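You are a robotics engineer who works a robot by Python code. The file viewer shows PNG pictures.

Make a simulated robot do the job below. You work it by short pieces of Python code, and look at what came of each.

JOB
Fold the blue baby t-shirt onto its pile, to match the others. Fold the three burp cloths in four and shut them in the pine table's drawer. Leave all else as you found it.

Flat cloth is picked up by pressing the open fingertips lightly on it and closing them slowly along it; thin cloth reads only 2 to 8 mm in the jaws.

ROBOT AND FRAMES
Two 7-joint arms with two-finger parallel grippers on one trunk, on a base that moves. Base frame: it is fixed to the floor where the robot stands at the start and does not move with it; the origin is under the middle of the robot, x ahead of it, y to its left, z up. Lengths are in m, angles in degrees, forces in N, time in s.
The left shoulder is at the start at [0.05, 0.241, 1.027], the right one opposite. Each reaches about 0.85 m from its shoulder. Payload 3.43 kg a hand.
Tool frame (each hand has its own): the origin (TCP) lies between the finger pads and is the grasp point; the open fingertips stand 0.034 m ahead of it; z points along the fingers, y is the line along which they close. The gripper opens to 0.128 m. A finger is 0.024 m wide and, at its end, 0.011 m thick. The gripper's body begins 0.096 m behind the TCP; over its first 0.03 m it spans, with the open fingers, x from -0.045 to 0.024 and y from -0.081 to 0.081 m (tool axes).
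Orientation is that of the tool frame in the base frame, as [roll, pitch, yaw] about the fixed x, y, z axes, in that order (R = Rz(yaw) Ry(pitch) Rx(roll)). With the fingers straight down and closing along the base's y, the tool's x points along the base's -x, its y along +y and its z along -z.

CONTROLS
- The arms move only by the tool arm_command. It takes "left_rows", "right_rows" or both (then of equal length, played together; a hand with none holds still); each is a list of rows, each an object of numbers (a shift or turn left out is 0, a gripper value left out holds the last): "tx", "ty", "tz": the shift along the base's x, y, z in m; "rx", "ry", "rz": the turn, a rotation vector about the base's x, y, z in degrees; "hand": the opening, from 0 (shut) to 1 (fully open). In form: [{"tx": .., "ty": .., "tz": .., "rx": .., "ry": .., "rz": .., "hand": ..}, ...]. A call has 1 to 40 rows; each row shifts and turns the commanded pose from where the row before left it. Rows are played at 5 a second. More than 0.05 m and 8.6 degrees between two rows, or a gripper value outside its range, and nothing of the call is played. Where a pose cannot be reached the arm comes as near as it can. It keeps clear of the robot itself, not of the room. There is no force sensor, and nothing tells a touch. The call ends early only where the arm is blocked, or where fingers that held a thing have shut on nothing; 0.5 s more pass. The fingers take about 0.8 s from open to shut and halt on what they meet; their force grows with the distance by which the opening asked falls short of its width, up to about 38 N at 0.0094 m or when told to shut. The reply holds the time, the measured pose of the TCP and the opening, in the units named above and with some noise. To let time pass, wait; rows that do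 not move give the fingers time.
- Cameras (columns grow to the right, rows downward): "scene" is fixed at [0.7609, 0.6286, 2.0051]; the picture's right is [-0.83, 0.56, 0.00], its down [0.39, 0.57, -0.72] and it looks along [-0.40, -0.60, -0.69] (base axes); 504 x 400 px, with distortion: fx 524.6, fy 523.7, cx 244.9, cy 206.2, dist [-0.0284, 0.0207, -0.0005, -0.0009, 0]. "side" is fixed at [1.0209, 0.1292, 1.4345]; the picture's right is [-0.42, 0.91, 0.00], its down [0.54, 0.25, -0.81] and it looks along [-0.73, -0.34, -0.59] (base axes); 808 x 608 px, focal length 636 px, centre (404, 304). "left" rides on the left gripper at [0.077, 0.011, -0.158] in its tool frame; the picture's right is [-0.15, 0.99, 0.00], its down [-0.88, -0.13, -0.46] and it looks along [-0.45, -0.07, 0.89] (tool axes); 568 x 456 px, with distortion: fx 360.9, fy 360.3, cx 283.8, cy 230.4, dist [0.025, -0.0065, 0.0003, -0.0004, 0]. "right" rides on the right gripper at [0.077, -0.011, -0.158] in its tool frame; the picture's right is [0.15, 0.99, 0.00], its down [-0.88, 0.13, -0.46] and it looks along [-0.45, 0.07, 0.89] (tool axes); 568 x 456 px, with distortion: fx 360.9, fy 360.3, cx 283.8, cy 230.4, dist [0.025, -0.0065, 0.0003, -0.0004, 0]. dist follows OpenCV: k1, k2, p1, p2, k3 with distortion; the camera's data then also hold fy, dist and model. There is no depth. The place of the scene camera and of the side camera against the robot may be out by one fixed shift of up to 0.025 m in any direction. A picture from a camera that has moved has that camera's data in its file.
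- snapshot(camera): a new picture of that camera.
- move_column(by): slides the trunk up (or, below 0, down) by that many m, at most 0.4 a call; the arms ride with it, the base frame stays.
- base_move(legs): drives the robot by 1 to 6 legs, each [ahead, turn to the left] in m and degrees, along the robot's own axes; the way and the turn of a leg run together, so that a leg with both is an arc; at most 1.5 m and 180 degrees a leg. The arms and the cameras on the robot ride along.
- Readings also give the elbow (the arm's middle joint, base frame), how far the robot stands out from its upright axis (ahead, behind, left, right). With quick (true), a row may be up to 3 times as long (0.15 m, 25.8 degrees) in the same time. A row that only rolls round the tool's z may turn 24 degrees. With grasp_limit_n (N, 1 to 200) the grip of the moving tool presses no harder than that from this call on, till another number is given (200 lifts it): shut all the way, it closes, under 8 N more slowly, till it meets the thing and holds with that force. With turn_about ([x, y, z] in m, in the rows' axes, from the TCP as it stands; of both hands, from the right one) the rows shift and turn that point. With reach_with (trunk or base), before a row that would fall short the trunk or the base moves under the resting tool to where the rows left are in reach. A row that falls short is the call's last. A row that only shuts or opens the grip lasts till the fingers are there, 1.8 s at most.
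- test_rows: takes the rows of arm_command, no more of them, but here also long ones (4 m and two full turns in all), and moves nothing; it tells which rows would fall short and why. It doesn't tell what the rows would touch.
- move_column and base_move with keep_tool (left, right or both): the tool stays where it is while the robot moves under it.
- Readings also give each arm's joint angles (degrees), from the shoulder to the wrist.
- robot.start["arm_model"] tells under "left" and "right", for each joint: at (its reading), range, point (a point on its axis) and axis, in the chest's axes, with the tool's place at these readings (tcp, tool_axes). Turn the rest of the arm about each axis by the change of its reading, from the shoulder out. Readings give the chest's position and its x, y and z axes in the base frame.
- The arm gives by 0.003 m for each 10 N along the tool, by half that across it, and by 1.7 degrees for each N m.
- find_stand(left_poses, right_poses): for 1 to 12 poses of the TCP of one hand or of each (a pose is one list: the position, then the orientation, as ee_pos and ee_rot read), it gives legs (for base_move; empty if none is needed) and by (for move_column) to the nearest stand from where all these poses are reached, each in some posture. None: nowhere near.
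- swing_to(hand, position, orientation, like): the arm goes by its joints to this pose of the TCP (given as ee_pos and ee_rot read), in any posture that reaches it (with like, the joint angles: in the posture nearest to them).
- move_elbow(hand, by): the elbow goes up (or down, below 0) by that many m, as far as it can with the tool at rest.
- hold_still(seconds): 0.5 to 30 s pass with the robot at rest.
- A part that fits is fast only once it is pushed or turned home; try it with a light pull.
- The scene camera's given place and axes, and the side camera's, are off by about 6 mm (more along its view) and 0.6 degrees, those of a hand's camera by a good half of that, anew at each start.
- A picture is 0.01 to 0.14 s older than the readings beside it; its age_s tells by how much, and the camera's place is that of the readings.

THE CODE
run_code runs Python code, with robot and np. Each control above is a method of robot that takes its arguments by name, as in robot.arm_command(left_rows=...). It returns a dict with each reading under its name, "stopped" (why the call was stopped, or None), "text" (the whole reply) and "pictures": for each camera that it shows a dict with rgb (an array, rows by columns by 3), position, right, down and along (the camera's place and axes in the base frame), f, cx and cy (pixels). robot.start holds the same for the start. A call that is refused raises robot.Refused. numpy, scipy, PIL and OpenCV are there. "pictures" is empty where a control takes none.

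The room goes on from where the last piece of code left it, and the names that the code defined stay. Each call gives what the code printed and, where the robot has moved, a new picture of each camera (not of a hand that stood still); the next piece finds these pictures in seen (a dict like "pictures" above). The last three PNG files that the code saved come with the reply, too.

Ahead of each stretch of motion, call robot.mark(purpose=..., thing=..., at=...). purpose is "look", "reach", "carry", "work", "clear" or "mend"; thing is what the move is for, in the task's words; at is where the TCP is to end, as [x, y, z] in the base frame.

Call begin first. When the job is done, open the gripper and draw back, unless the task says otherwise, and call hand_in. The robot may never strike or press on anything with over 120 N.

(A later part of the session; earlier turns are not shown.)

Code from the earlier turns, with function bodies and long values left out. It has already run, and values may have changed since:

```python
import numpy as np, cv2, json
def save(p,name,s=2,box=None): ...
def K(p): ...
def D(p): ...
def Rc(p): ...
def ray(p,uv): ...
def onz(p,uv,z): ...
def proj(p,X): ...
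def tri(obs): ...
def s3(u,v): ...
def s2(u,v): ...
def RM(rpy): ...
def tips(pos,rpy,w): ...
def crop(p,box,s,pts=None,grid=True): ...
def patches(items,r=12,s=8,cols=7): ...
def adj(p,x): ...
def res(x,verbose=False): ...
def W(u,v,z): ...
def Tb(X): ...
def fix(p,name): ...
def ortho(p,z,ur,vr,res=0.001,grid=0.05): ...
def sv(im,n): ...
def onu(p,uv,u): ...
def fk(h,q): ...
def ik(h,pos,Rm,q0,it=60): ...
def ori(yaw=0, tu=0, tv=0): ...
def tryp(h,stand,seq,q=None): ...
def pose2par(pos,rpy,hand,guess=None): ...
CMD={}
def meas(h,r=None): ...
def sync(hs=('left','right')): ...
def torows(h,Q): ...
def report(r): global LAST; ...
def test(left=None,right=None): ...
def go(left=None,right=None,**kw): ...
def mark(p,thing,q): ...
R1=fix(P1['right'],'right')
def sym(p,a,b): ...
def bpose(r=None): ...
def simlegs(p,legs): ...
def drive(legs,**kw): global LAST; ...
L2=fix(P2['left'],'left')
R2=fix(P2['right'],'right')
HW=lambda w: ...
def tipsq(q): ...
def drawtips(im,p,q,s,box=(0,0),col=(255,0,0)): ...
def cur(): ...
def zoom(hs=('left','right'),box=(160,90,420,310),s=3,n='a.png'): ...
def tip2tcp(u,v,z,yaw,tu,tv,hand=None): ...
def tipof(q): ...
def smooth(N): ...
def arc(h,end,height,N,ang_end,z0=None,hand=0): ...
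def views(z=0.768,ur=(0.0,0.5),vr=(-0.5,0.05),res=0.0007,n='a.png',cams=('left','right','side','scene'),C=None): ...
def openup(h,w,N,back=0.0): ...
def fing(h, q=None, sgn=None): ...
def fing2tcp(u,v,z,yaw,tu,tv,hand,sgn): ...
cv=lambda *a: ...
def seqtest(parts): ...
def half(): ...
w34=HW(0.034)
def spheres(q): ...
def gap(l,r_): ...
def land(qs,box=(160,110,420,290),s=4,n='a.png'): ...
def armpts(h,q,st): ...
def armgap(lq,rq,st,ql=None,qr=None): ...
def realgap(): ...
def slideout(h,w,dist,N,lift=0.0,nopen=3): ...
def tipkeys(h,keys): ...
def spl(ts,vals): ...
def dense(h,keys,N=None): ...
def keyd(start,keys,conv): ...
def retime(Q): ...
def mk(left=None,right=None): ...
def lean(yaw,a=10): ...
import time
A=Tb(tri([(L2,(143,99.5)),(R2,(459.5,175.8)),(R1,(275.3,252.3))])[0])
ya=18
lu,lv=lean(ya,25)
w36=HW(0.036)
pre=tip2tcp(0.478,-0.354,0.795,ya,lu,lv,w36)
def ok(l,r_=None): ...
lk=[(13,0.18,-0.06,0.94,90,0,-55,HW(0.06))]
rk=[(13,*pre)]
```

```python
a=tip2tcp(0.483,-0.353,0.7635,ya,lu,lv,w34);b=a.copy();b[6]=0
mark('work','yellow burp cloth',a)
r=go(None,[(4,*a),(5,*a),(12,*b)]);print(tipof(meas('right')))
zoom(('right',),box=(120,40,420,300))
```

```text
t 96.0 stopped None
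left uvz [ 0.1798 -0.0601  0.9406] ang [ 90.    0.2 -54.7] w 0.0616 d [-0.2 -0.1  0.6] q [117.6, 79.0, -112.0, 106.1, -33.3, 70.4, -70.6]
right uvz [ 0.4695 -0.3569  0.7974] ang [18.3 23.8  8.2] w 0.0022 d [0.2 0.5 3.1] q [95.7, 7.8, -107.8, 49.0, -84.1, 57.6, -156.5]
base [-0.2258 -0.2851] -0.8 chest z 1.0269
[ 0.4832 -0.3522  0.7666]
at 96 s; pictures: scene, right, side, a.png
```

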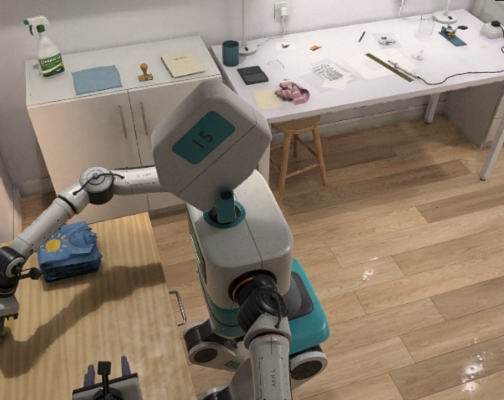

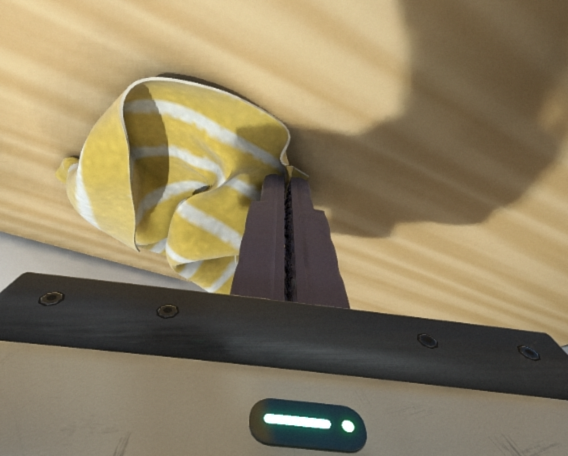

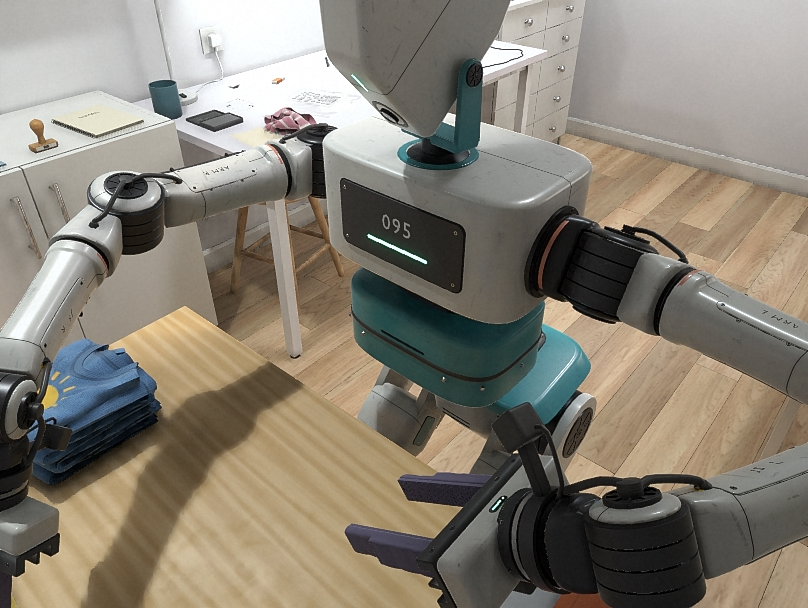

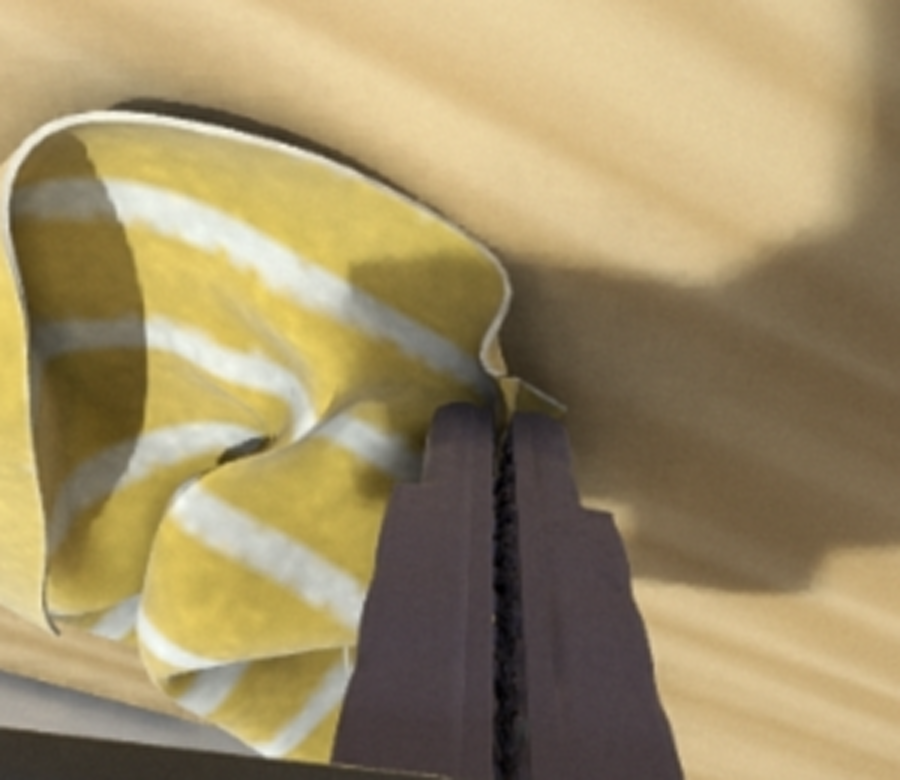

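```python
rq=tipkeys('right',[(4,0.47,-0.352,0.84,15,lu,lv,0),(10,0.39,-0.35,1.0,-25,20,3,0),(20,0.22,-0.35,1.13,-90,8,8,0)])
mark('work','yellow burp cloth',rq[-1])
if ok(None,rq): r=go(None,rq)
```

```text
every row is in reach
t 100.5 stopped None
left uvz [ 0.1801 -0.0602  0.9404] ang [ 90.1   0.1 -54.7] w 0.0616 d [ 0.1 -0.2  0.4] q [117.6, 79.0, -112.0, 106.1, -33.3, 70.4, -70.6]
right uvz [ 0.2149 -0.3549  1.1634] ang [-89.8   7.8   8.2] w 0.0022 d [-0.4 -0.2  0.1] q [141.9, 15.5, -101.4, 65.4, -46.1, 101.8, -37.0]
base [-0.2258 -0.2851] -0.8 chest z 1.0269
at 100 s; pictures: scene, right, side
```

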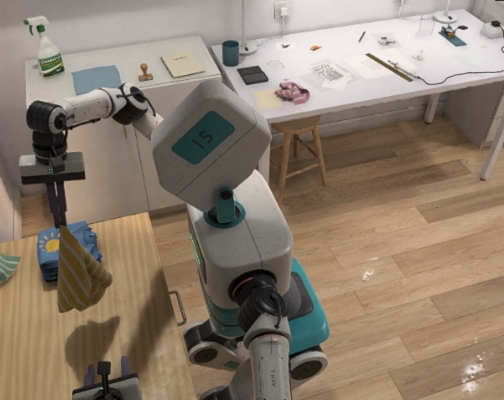

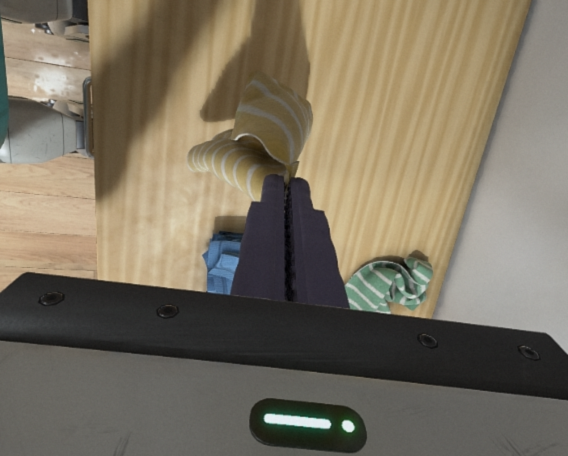

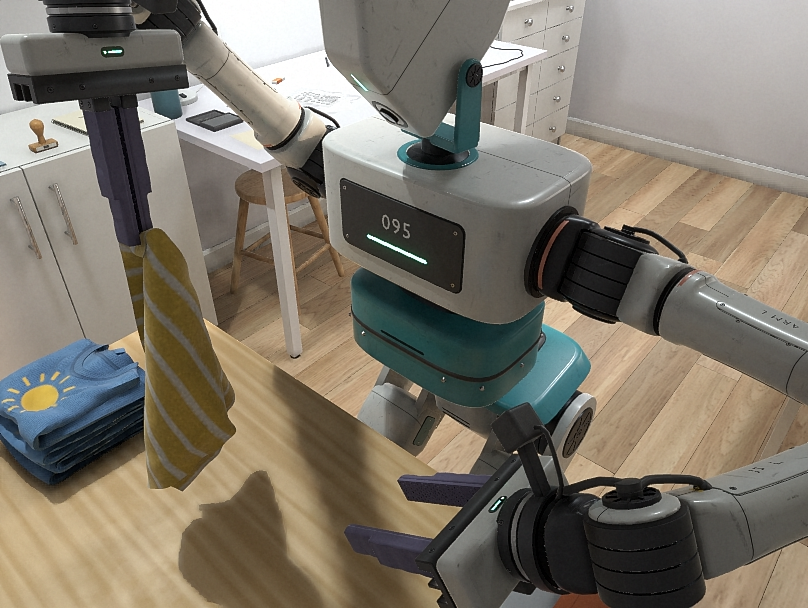

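```python
def snap(cams=('left','right','side','scene')): return {c:fix(robot.snapshot(camera=c)['pictures'][c],c) for c in cams}
C=snap()
sv(np.hstack([crop(C['side'],(100,215,260,505),4),crop(C['scene'],(45,215,125,331),10)]),'a.png')
sv(crop(C['right'],(170,60,330,215),7),'b.png');sv(crop(C['left'],(100,0,460,200),3),'c.png')
```

```text
at 104 s; pictures: a.png, b.png, c.png
```

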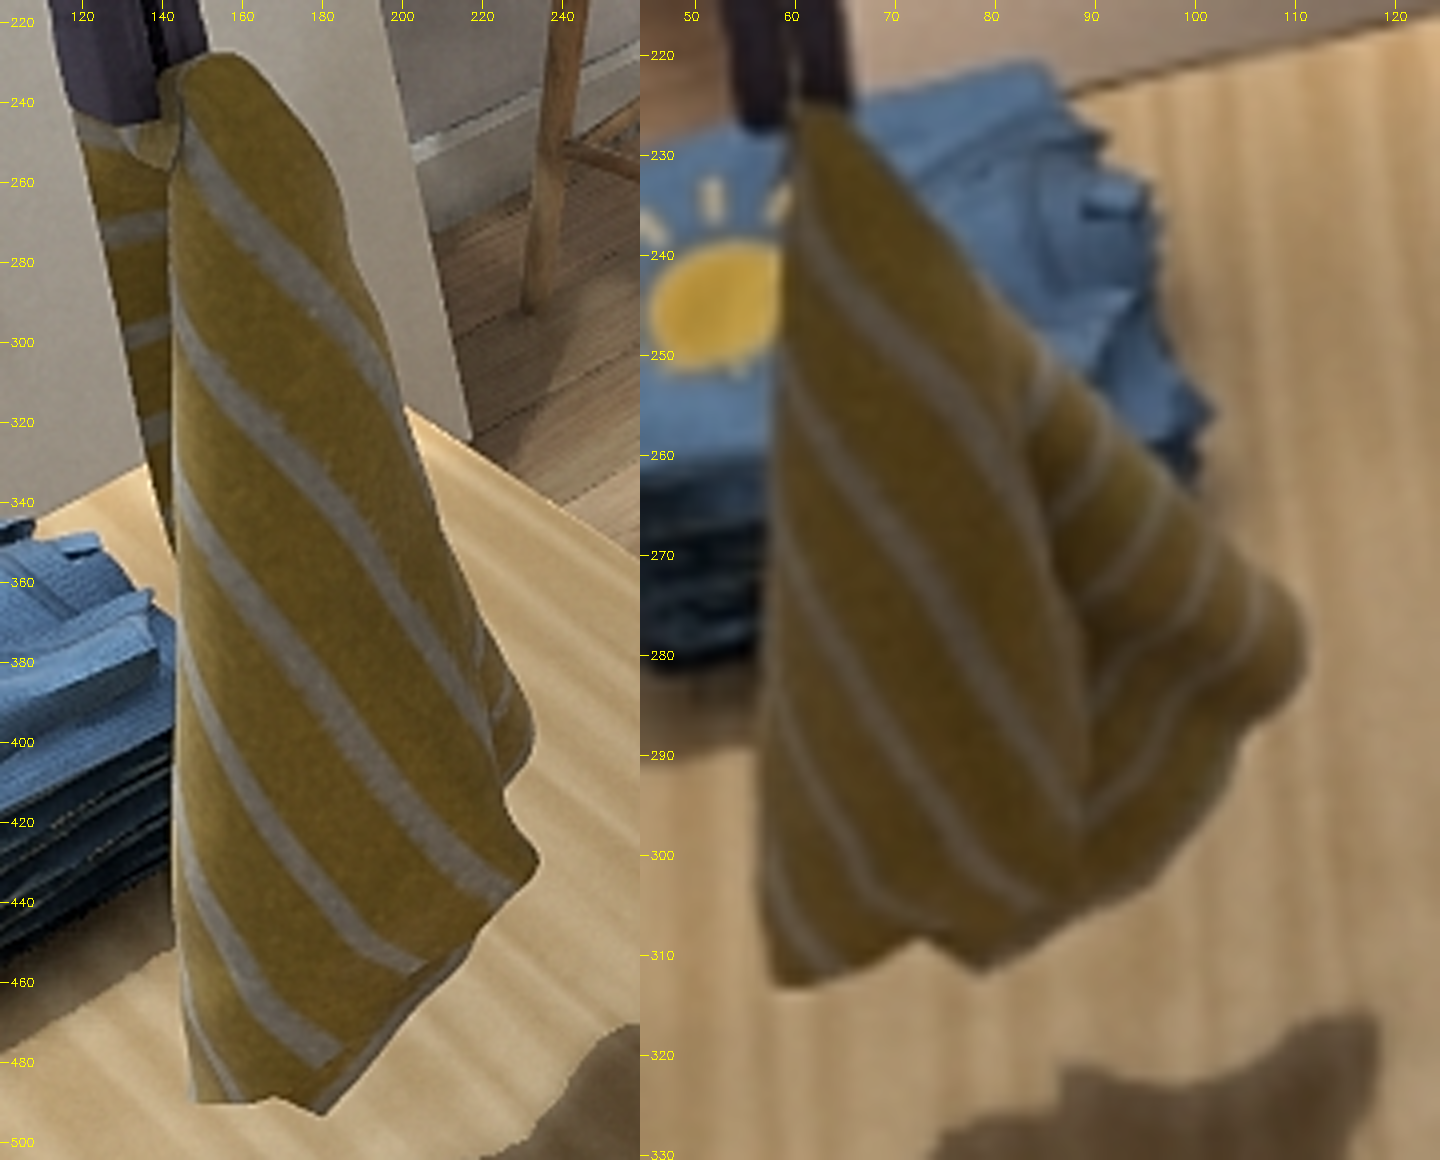

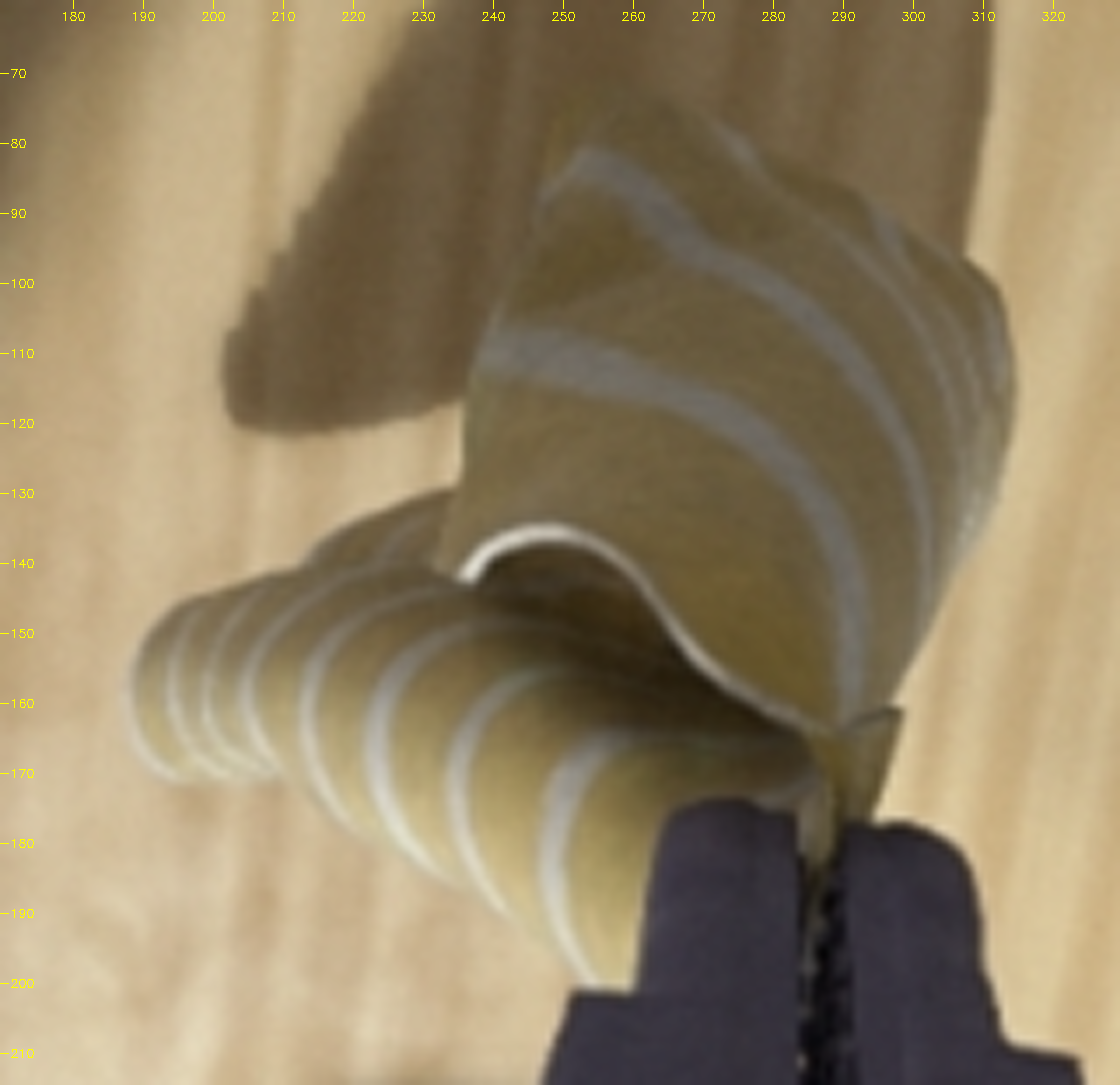

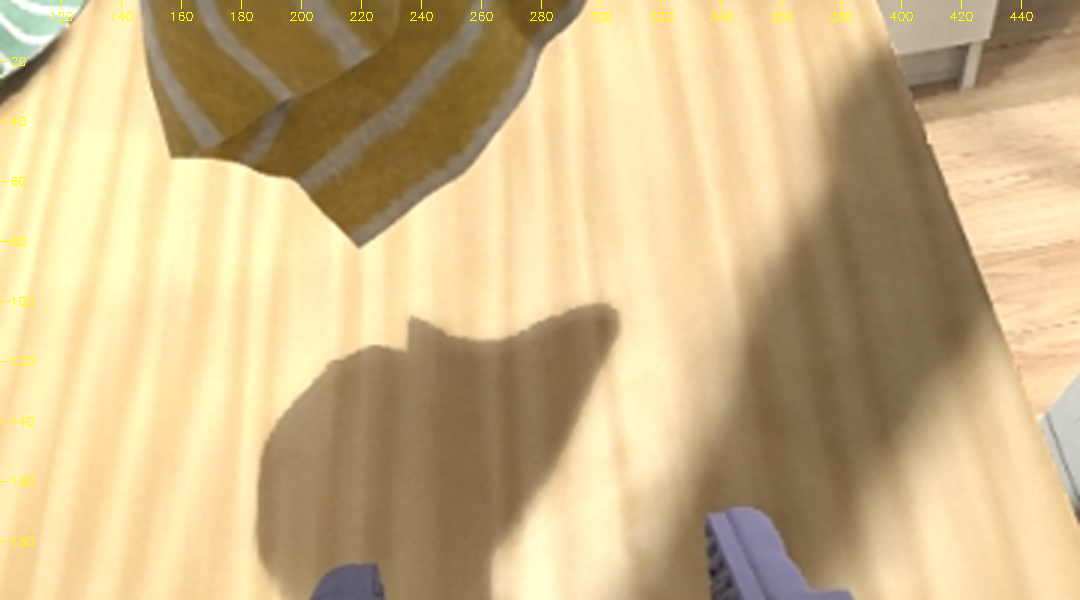

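```python
def T3(C,**o):
    X,e=tri([(C[c],uv) for c,uv in o.items()]);return Tb(X).round(4),e
print('C',T3(C,side=(180,493),scene=(78.5,311.5),left=(219.5,82)))
print('far',T3(C,side=(148,490),scene=(58,313),left=(157,52)))
print('s4',T3(C,side=(183,479),left=(170,47),scene=(72,307)))
print('s3',T3(C,side=(204,457),left=(196,33),scene=(84,305)))
print('s2',T3(C,side=(228,437),left=(219,21),right=(253,81)))
print('s2b',T3(C,side=(228,437),left=(219,21),scene=(88,298)))
print('mouth',T3(C,side=(184,262),right=(237,142)))
print('Dscroll',T3(C,side=(233,398),scene=(111,280),right=(189,160)))
```

```text
C (array([ 0.2523, -0.3502,  0.7946]), [0.0004, 0.001, 0.0009])
far (array([ 0.2943, -0.3114,  0.8699]), [0.0049, 0.0063, 0.0016])
s4 (array([ 0.2644, -0.2938,  0.8858]), [0.0053, 0.0099, 0.0135])
s3 (array([ 0.2354, -0.2909,  0.8941]), [0.0042, 0.0108, 0.0143])
s2 (array([ 0.2152, -0.2786,  0.9117]), [0.0015, 0.0053, 0.0043])
s2b (array([ 0.2132, -0.2865,  0.9097]), [0.0057, 0.0087, 0.0105])
mouth (array([ 0.1915, -0.3263,  1.1014]), [0.0003, 0.0003])
Dscroll (array([ 0.1452, -0.3799,  0.8555]), [0.0048, 0.0035, 0.0019])
at 104 s; pictures: none, as the robot has not moved
```

```python
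rq=tipkeys('right',[(11,0.22,-0.35,1.13,-160,10,-5,0)])
lq=tipkeys('left',[(11,0.20,-0.22,0.92,90,0,-88,HW(0.05))])
mark('reach','yellow burp cloth',(0.23,-0.28,0.92))
if ok(lq,rq):
    r=go(lq,rq);C=snap()
    sv(np.hstack([crop(C['side'],(100,215,260,505),4),crop(C['scene'],(45,215,125,331),10)]),'a.png')
    sv(crop(C['right'],(170,60,400,260),5),'b.png');sv(crop(C['left'],(130,60,430,320),4),'c.png')
```

```text
every row is in reach
t 106.8 stopped None
left uvz [ 0.2001 -0.1864  0.9216] ang [ 90.1   0.  -88. ] w 0.0517 d [ 0.1 -0.3  0.4] q [90.2, 66.2, -108.4, 106.5, 7.3, 49.8, -111.3]
right uvz [ 0.214  -0.3469  1.1637] ang [-160.    10.    -5.2] w 0.0022 d [-0.1  0.1  0.3] q [150.8, 3.3, -117.7, 59.8, -39.6, 103.4, 26.3]
base [-0.2258 -0.2851] -0.8 chest z 1.0275
at 107 s; pictures: scene, right, left, side, a.png, b.png, c.png
```

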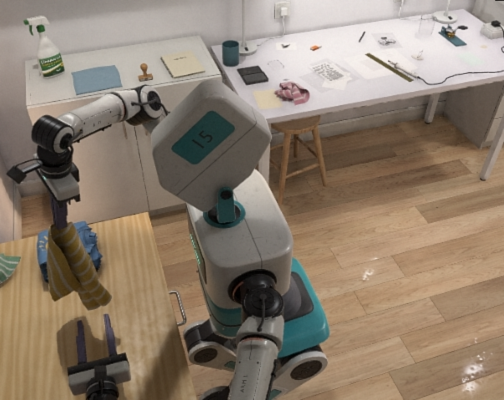

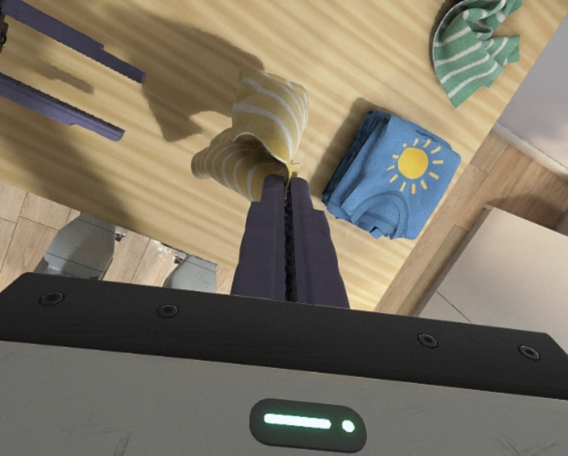

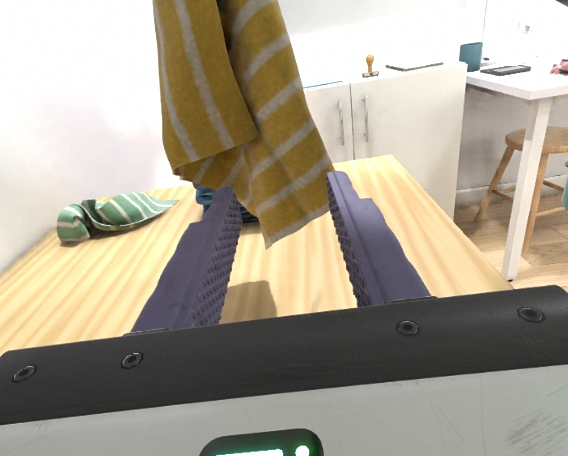

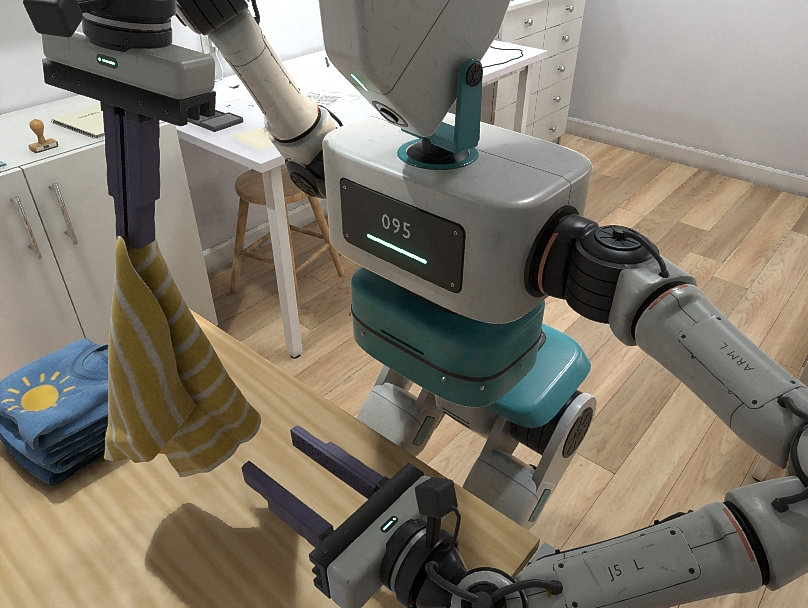

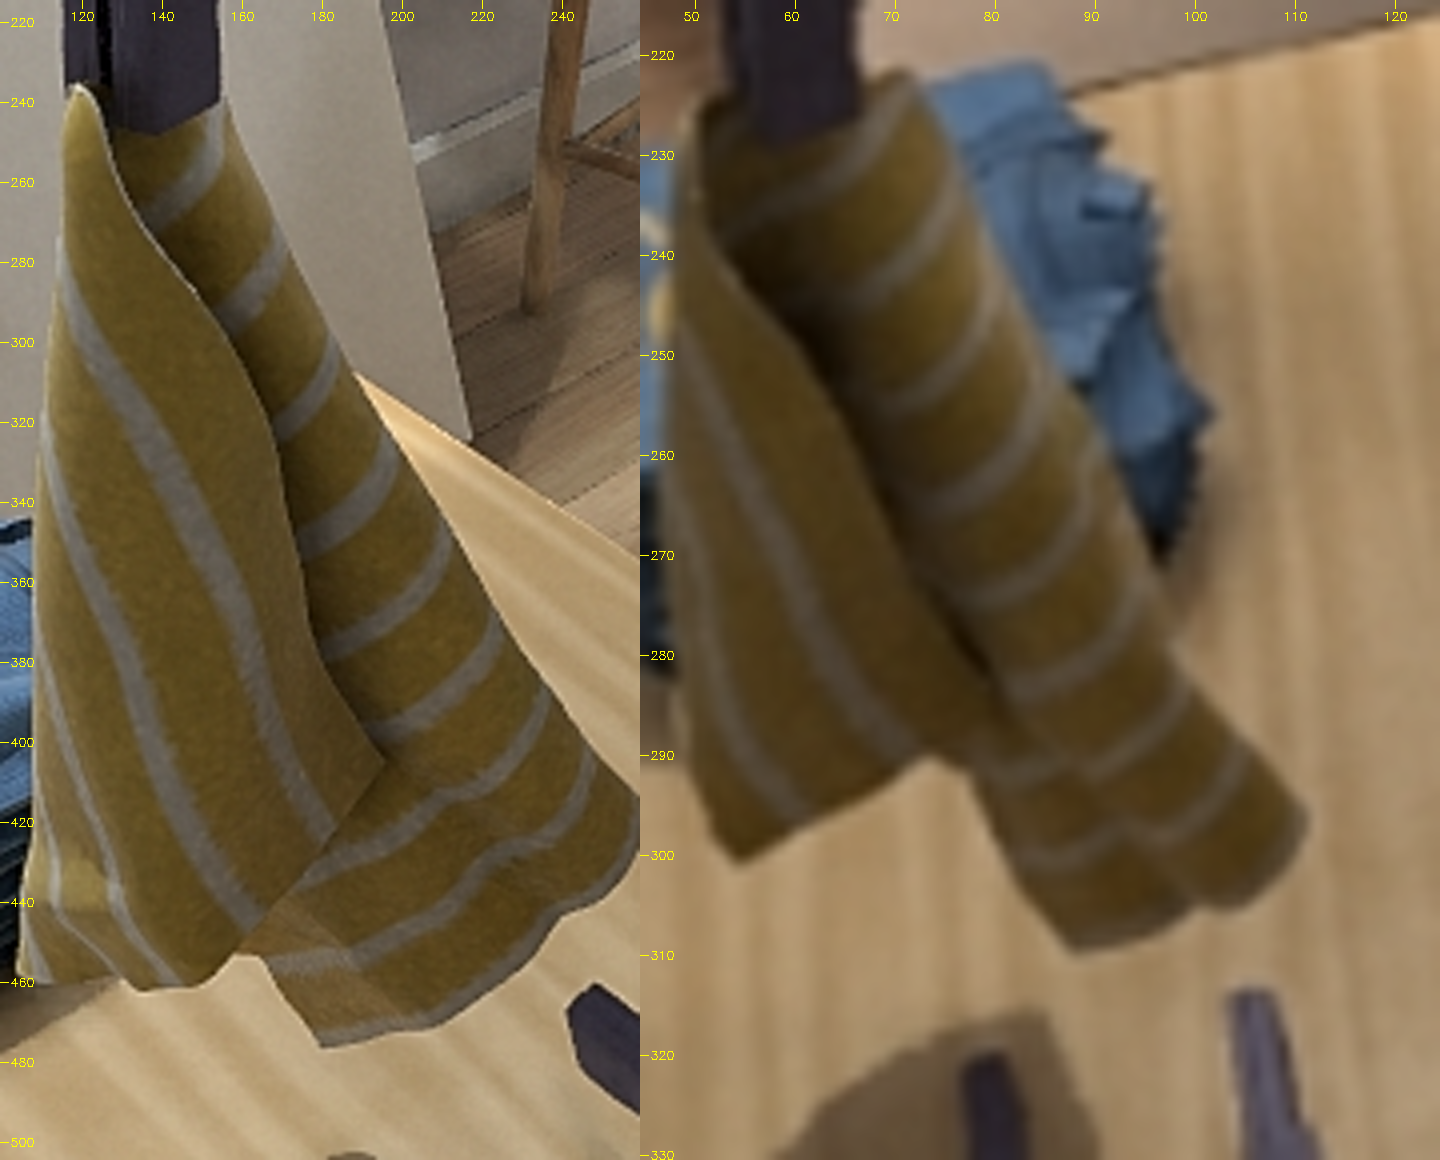

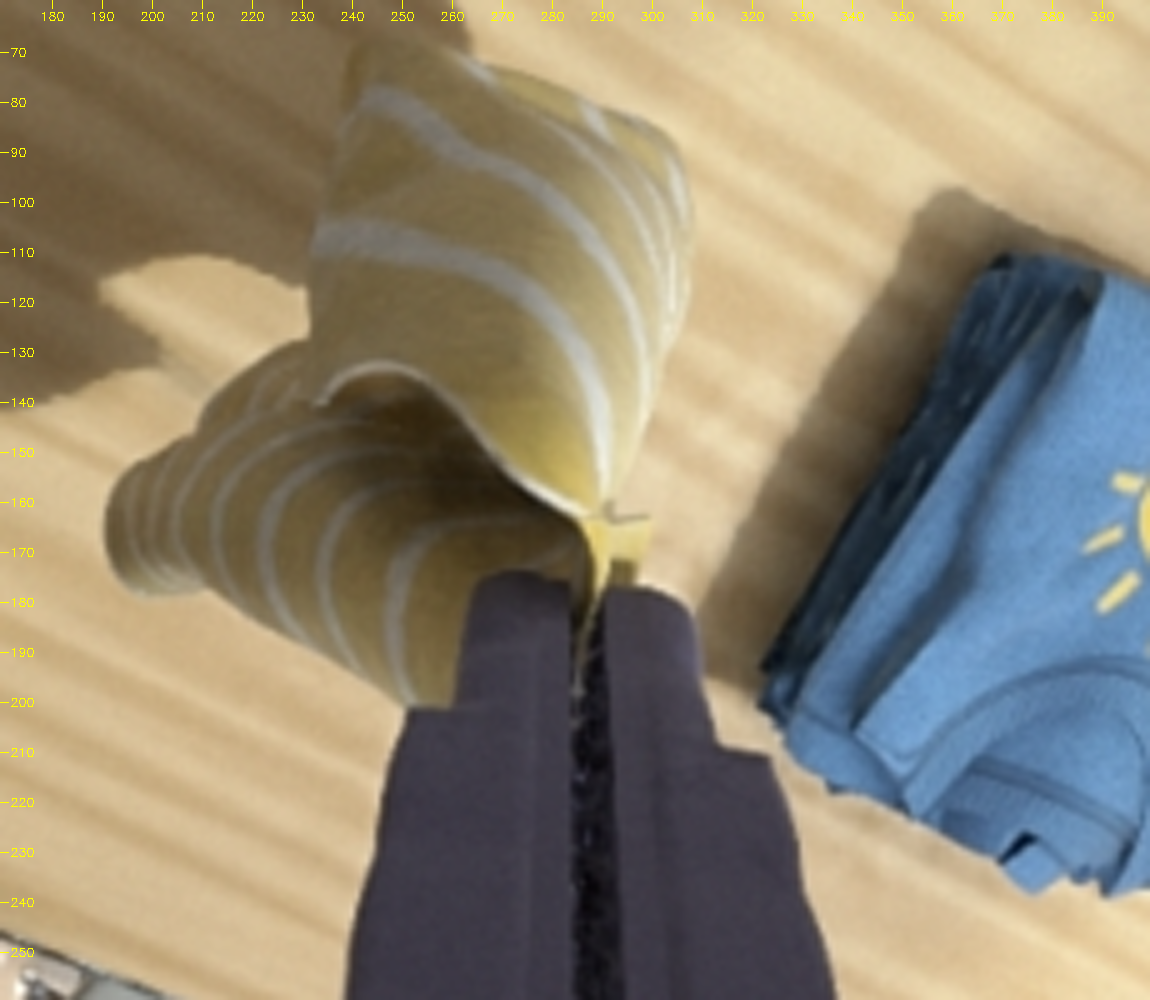

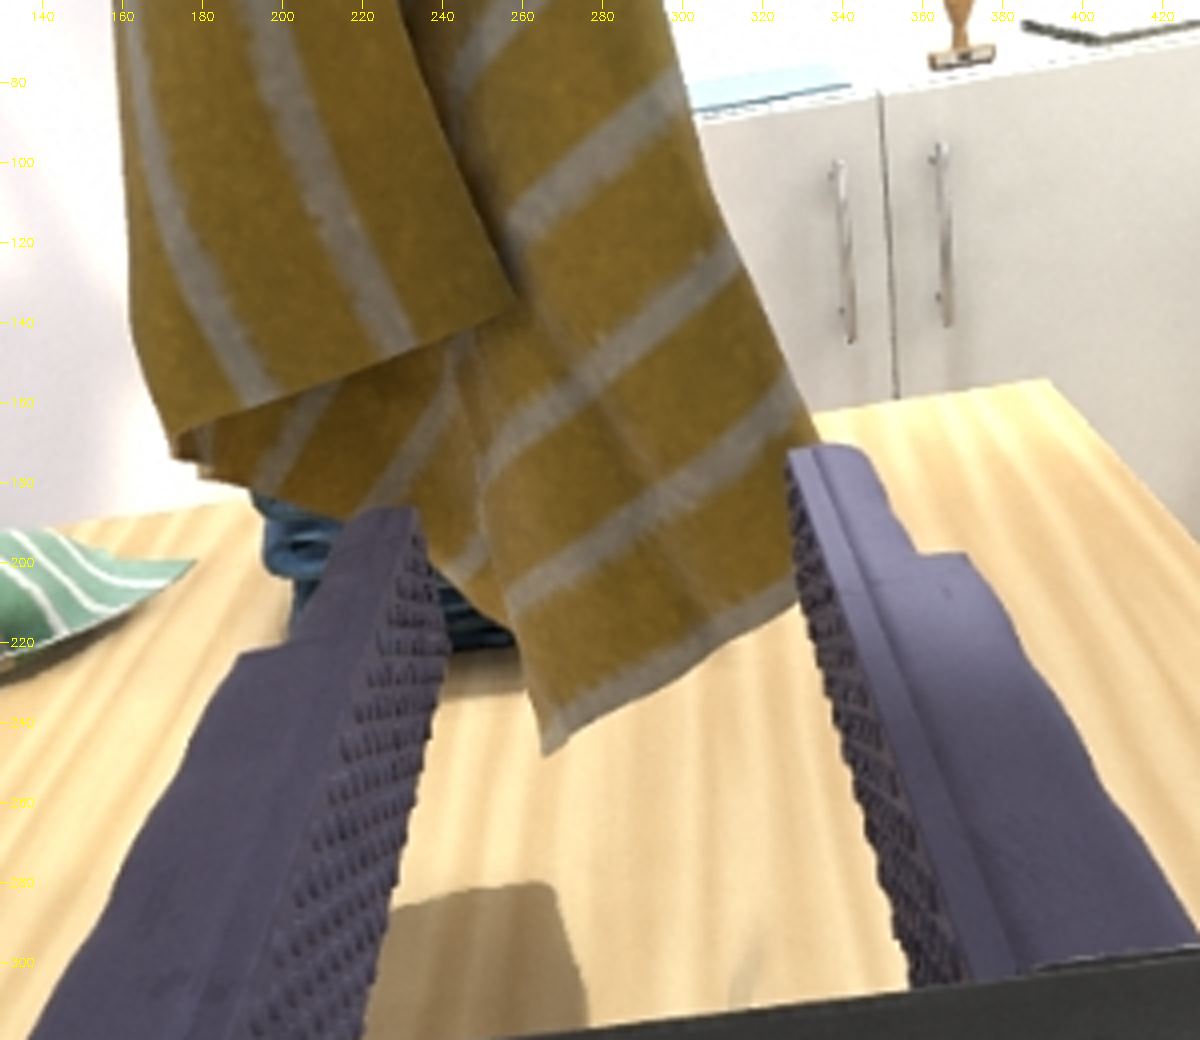

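```python
print('B',T3(C,side=(195.5,405),left=(259,135)))
print('s1',T3(C,side=(181,425),left=(229.5,147.5),scene=(71,291.5)))
print('s2',T3(C,side=(162,446),left=(195,159),scene=(60.5,298)))
print('tip',T3(C,side=(152,459),left=(172,171),scene=(54.5,301)))
print('C',T3(C,side=(180,477),left=(266,248),scene=(88.5,310)))
print('Dscroll',T3(C,side=(260,417),scene=(111,296),right=(190.5,165)))
print('CD mid',T3(C,side=(225,465),left=(305,221),scene=(99,305.5)))
print('midstripe6',T3(C,side=(193,398),left=(258,117)))
print('midstripe7',T3(C,side=(215,413),left=(278,152)))
C2=snap(('left','side'));sv(np.hstack([crop(C2['left'],(130,60,360,260),3),crop(C2['side'],(100,300,280,500),3)]),'a.png')
```

```text
B (array([ 0.218 , -0.3232,  0.9335]), [0.0004, 0.0004])
s1 (array([ 0.243 , -0.3146,  0.929 ]), [0.0007, 0.0011, 0.0006])
s2 (array([ 0.2706, -0.3064,  0.9257]), [0.0011, 0.0016, 0.0013])
tip (array([ 0.2872, -0.3027,  0.9216]), [0.0007, 0.0015, 0.0008])
C (array([ 0.234 , -0.3601,  0.7973]), [0.0089, 0.0059, 0.014])
Dscroll (array([ 0.1583, -0.299 ,  0.8861]), [0.0017, 0.0073, 0.0063])
CD mid (array([ 0.1958, -0.3183,  0.8411]), [0.0148, 0.0116, 0.0052])
midstripe6 (array([ 0.2177, -0.3226,  0.9465]), [0.0022, 0.0022])
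midstripe7 (array([ 0.2049, -0.3096,  0.921 ]), [0.0011, 0.0011])
at 107 s; pictures: a.png
```

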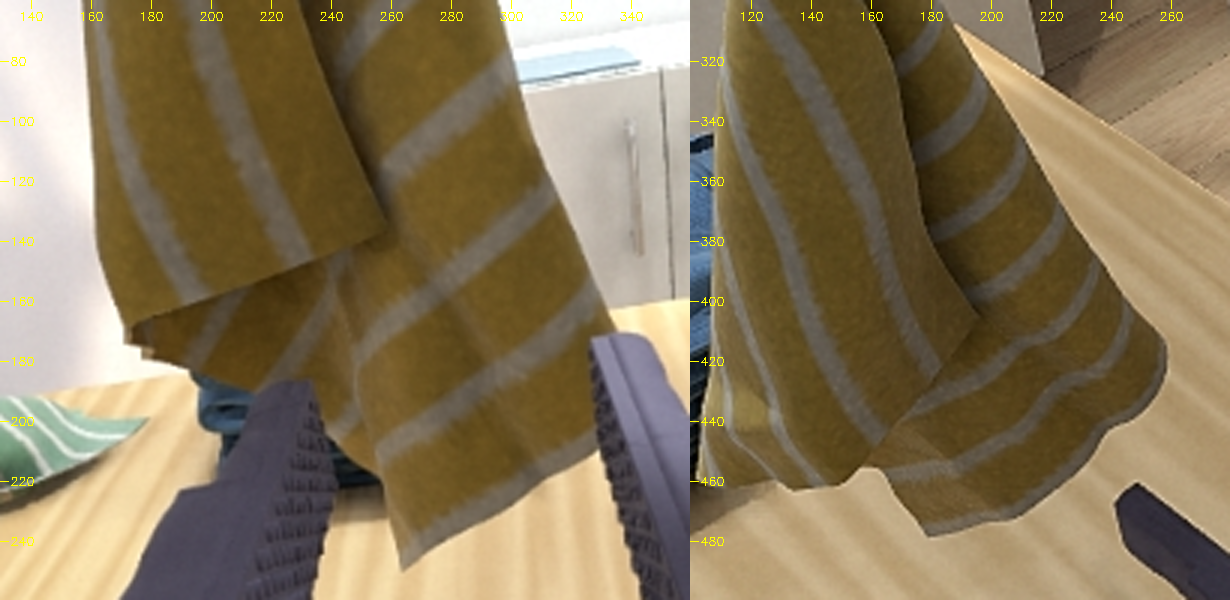

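```python
def densify(P,n=200):
    P=np.array(P,float);s=np.r_[0,np.cumsum(np.linalg.norm(np.diff(P,axis=0),axis=1))];t=np.linspace(0,s[-1],n)
    return np.c_[np.interp(t,s,P[:,0]),np.interp(t,s,P[:,1])]
def match(pa,pts,pb,curve):
    cb=densify(curve);rb=[ray(pb,u) for u in cb];ob=rb[0][0];db=np.array([r[1] for r in rb]);out=[]
    for uv in pts:
        o,d=ray(pa,uv);n=np.cross(d,db);dist=np.abs(n@(ob-o))/np.linalg.norm(n,axis=1);i=dist.argmin()
        X,e=tri([(pa,uv),(pb,cb[i])]);out.append(np.r_[Tb(X),dist[i],cb[i]])
    return np.array(out)
es=[(120,237),(126,255),(136,272),(150,289),(160,305),(168,322),(171,340),(175,360),(180,380),(188,394),(195.5,405)]
print(match(C['side'],es[:6],C['right'],[(288,164),(275,157),(265,147),(255,136),(246,132.5),(238,135),(233,141)]))
print(match(C['side'],es[5:],C['left'],[(259,135),(245,102),(230,62),(222,30),(217,0)]))
sv(np.hstack([crop(C['left'],(150,0,340,200),5),crop(C['side'],(100,225,225,425),5)]),'a.png')
```

```text
[[  0.2387  -0.3395   1.1444   0.     286.4598 163.1707]
 [  0.2371  -0.3417   1.1242   0.     282.7633 161.1803]
 [  0.242   -0.32     1.1175   0.     252.1036 134.8736]
 [  0.2364  -0.3143   1.0989   0.     237.4795 135.6247]
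 [  0.231   -0.315    1.0777   0.     233.6719 140.1937]
 [  0.2277  -0.3164   1.055    0.001  233.     141.    ]]
[[  0.2243  -0.3369   1.0336   0.0172 217.       0.    ]
 [  0.2279  -0.3216   1.0285   0.0035 217.       0.    ]
 [  0.2295  -0.3182   1.0076   0.0001 222.9287  33.7148]
 [  0.2267  -0.3252   0.9744   0.0001 237.798   82.7947]
 [  0.2221  -0.3255   0.951    0.0001 249.8057 113.3276]
 [  0.218   -0.3232   0.9335   0.0007 259.     135.    ]]
at 107 s; pictures: a.png
```

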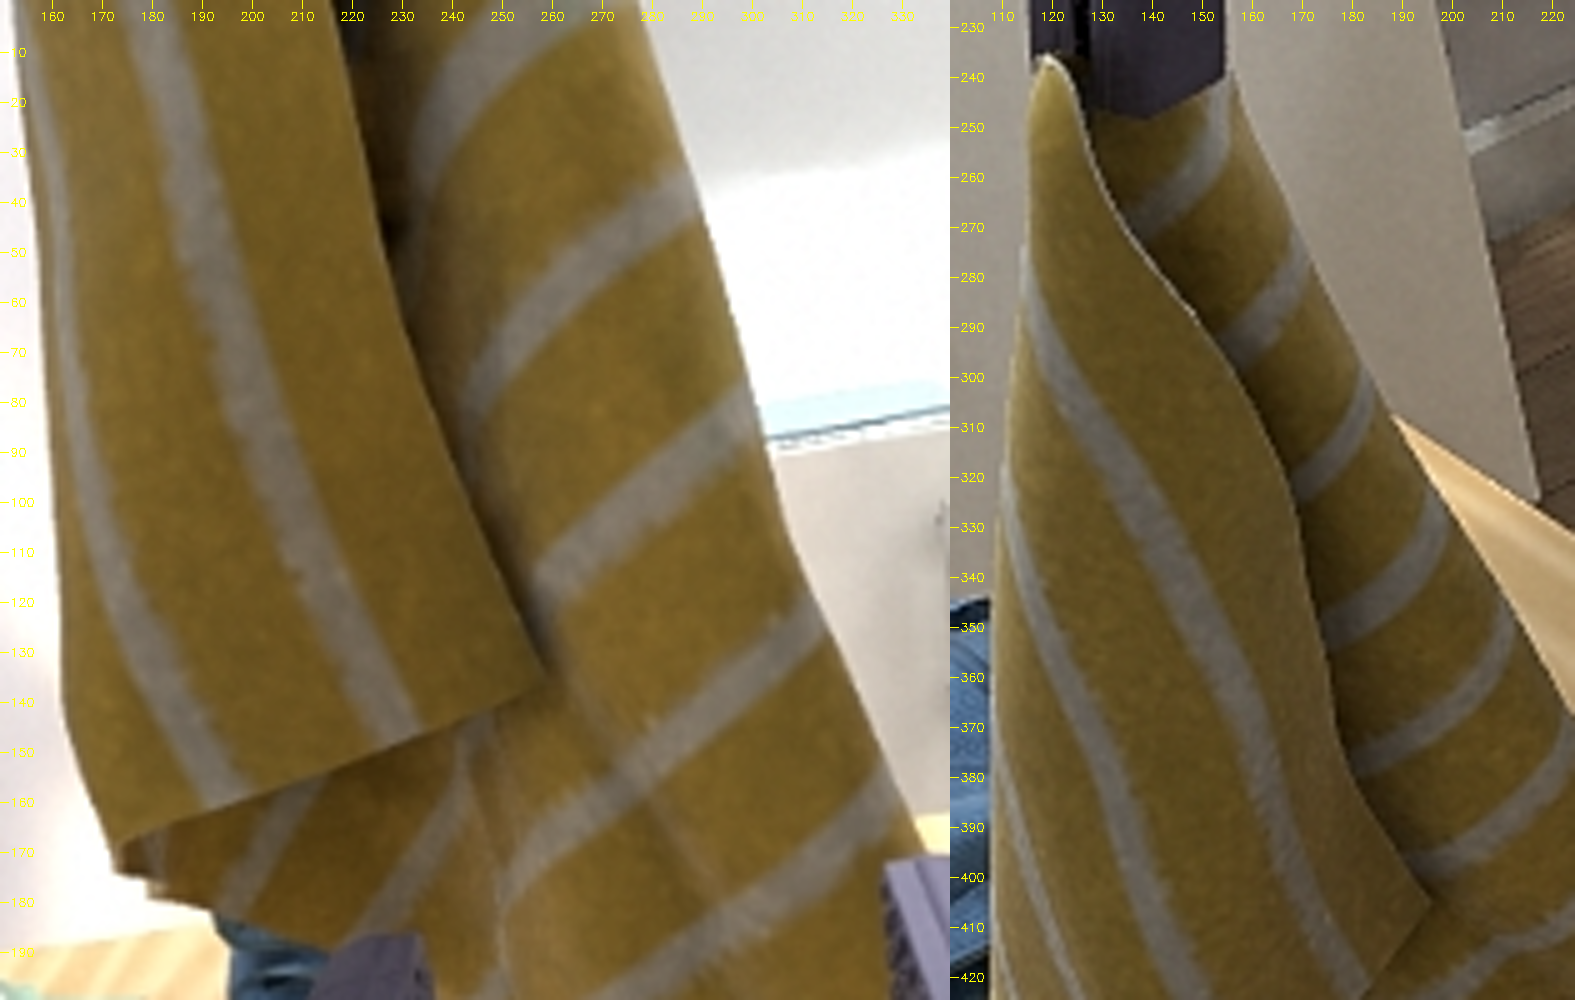

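```python
def hor(phi,down=0): 
    a=90-down;return (phi+180,a*np.cos(np.radians(phi)),a*np.sin(np.radians(phi)))
def rot2(p,a): a=np.radians(a);return np.array([p[0]*np.cos(a)-p[1]*np.sin(a),p[0]*np.sin(a)+p[1]*np.cos(a)])
tl=rot2((10,-5),-45);w35=HW(0.035)
rq=tipkeys('right',[(8,0.22,-0.35,1.13,-205,*tl,0)])
lq=tipkeys('left',[(8,0.252,-0.285,1.08,*hor(-80),w35)])
print(gap(lq,rq))
if ok(lq,rq):
    r=go(lq,rq);r=robot.hold_still(seconds=1.0);C=snap()
    sv(np.hstack([crop(C['side'],(60,215,260,505),4),crop(C['scene'],(35,215,115,331),10)]),'a.png')
    sv(crop(C['right'],(130,60,360,260),5),'b.png');sv(crop(C['left'],(130,40,430,320),4),'c.png')
```

```text
[0.217 0.196 0.17  0.143 0.116 0.092 0.074 0.062]
every row is in reach
t 109.4 stopped None
left uvz [ 0.2465 -0.2522  1.0802] ang [100.3  15.9 -88.2] w 0.0345 d [ 0.4 -0.6  0.2] q [110.4, 58.2, -104.8, 110.2, 12.1, 28.6, -91.6]
right uvz [ 0.2174 -0.3436  1.1637] ang [-205.     3.4  -10.7] w 0.0022 d [-0.5  0.2  0.3] q [148.5, -6.8, -126.7, 44.9, -33.4, 113.0, 63.3]
base [-0.2259 -0.2851] -0.8 chest z 1.0265
at 110 s; pictures: scene, right, left, side, a.png, b.png, c.png
```

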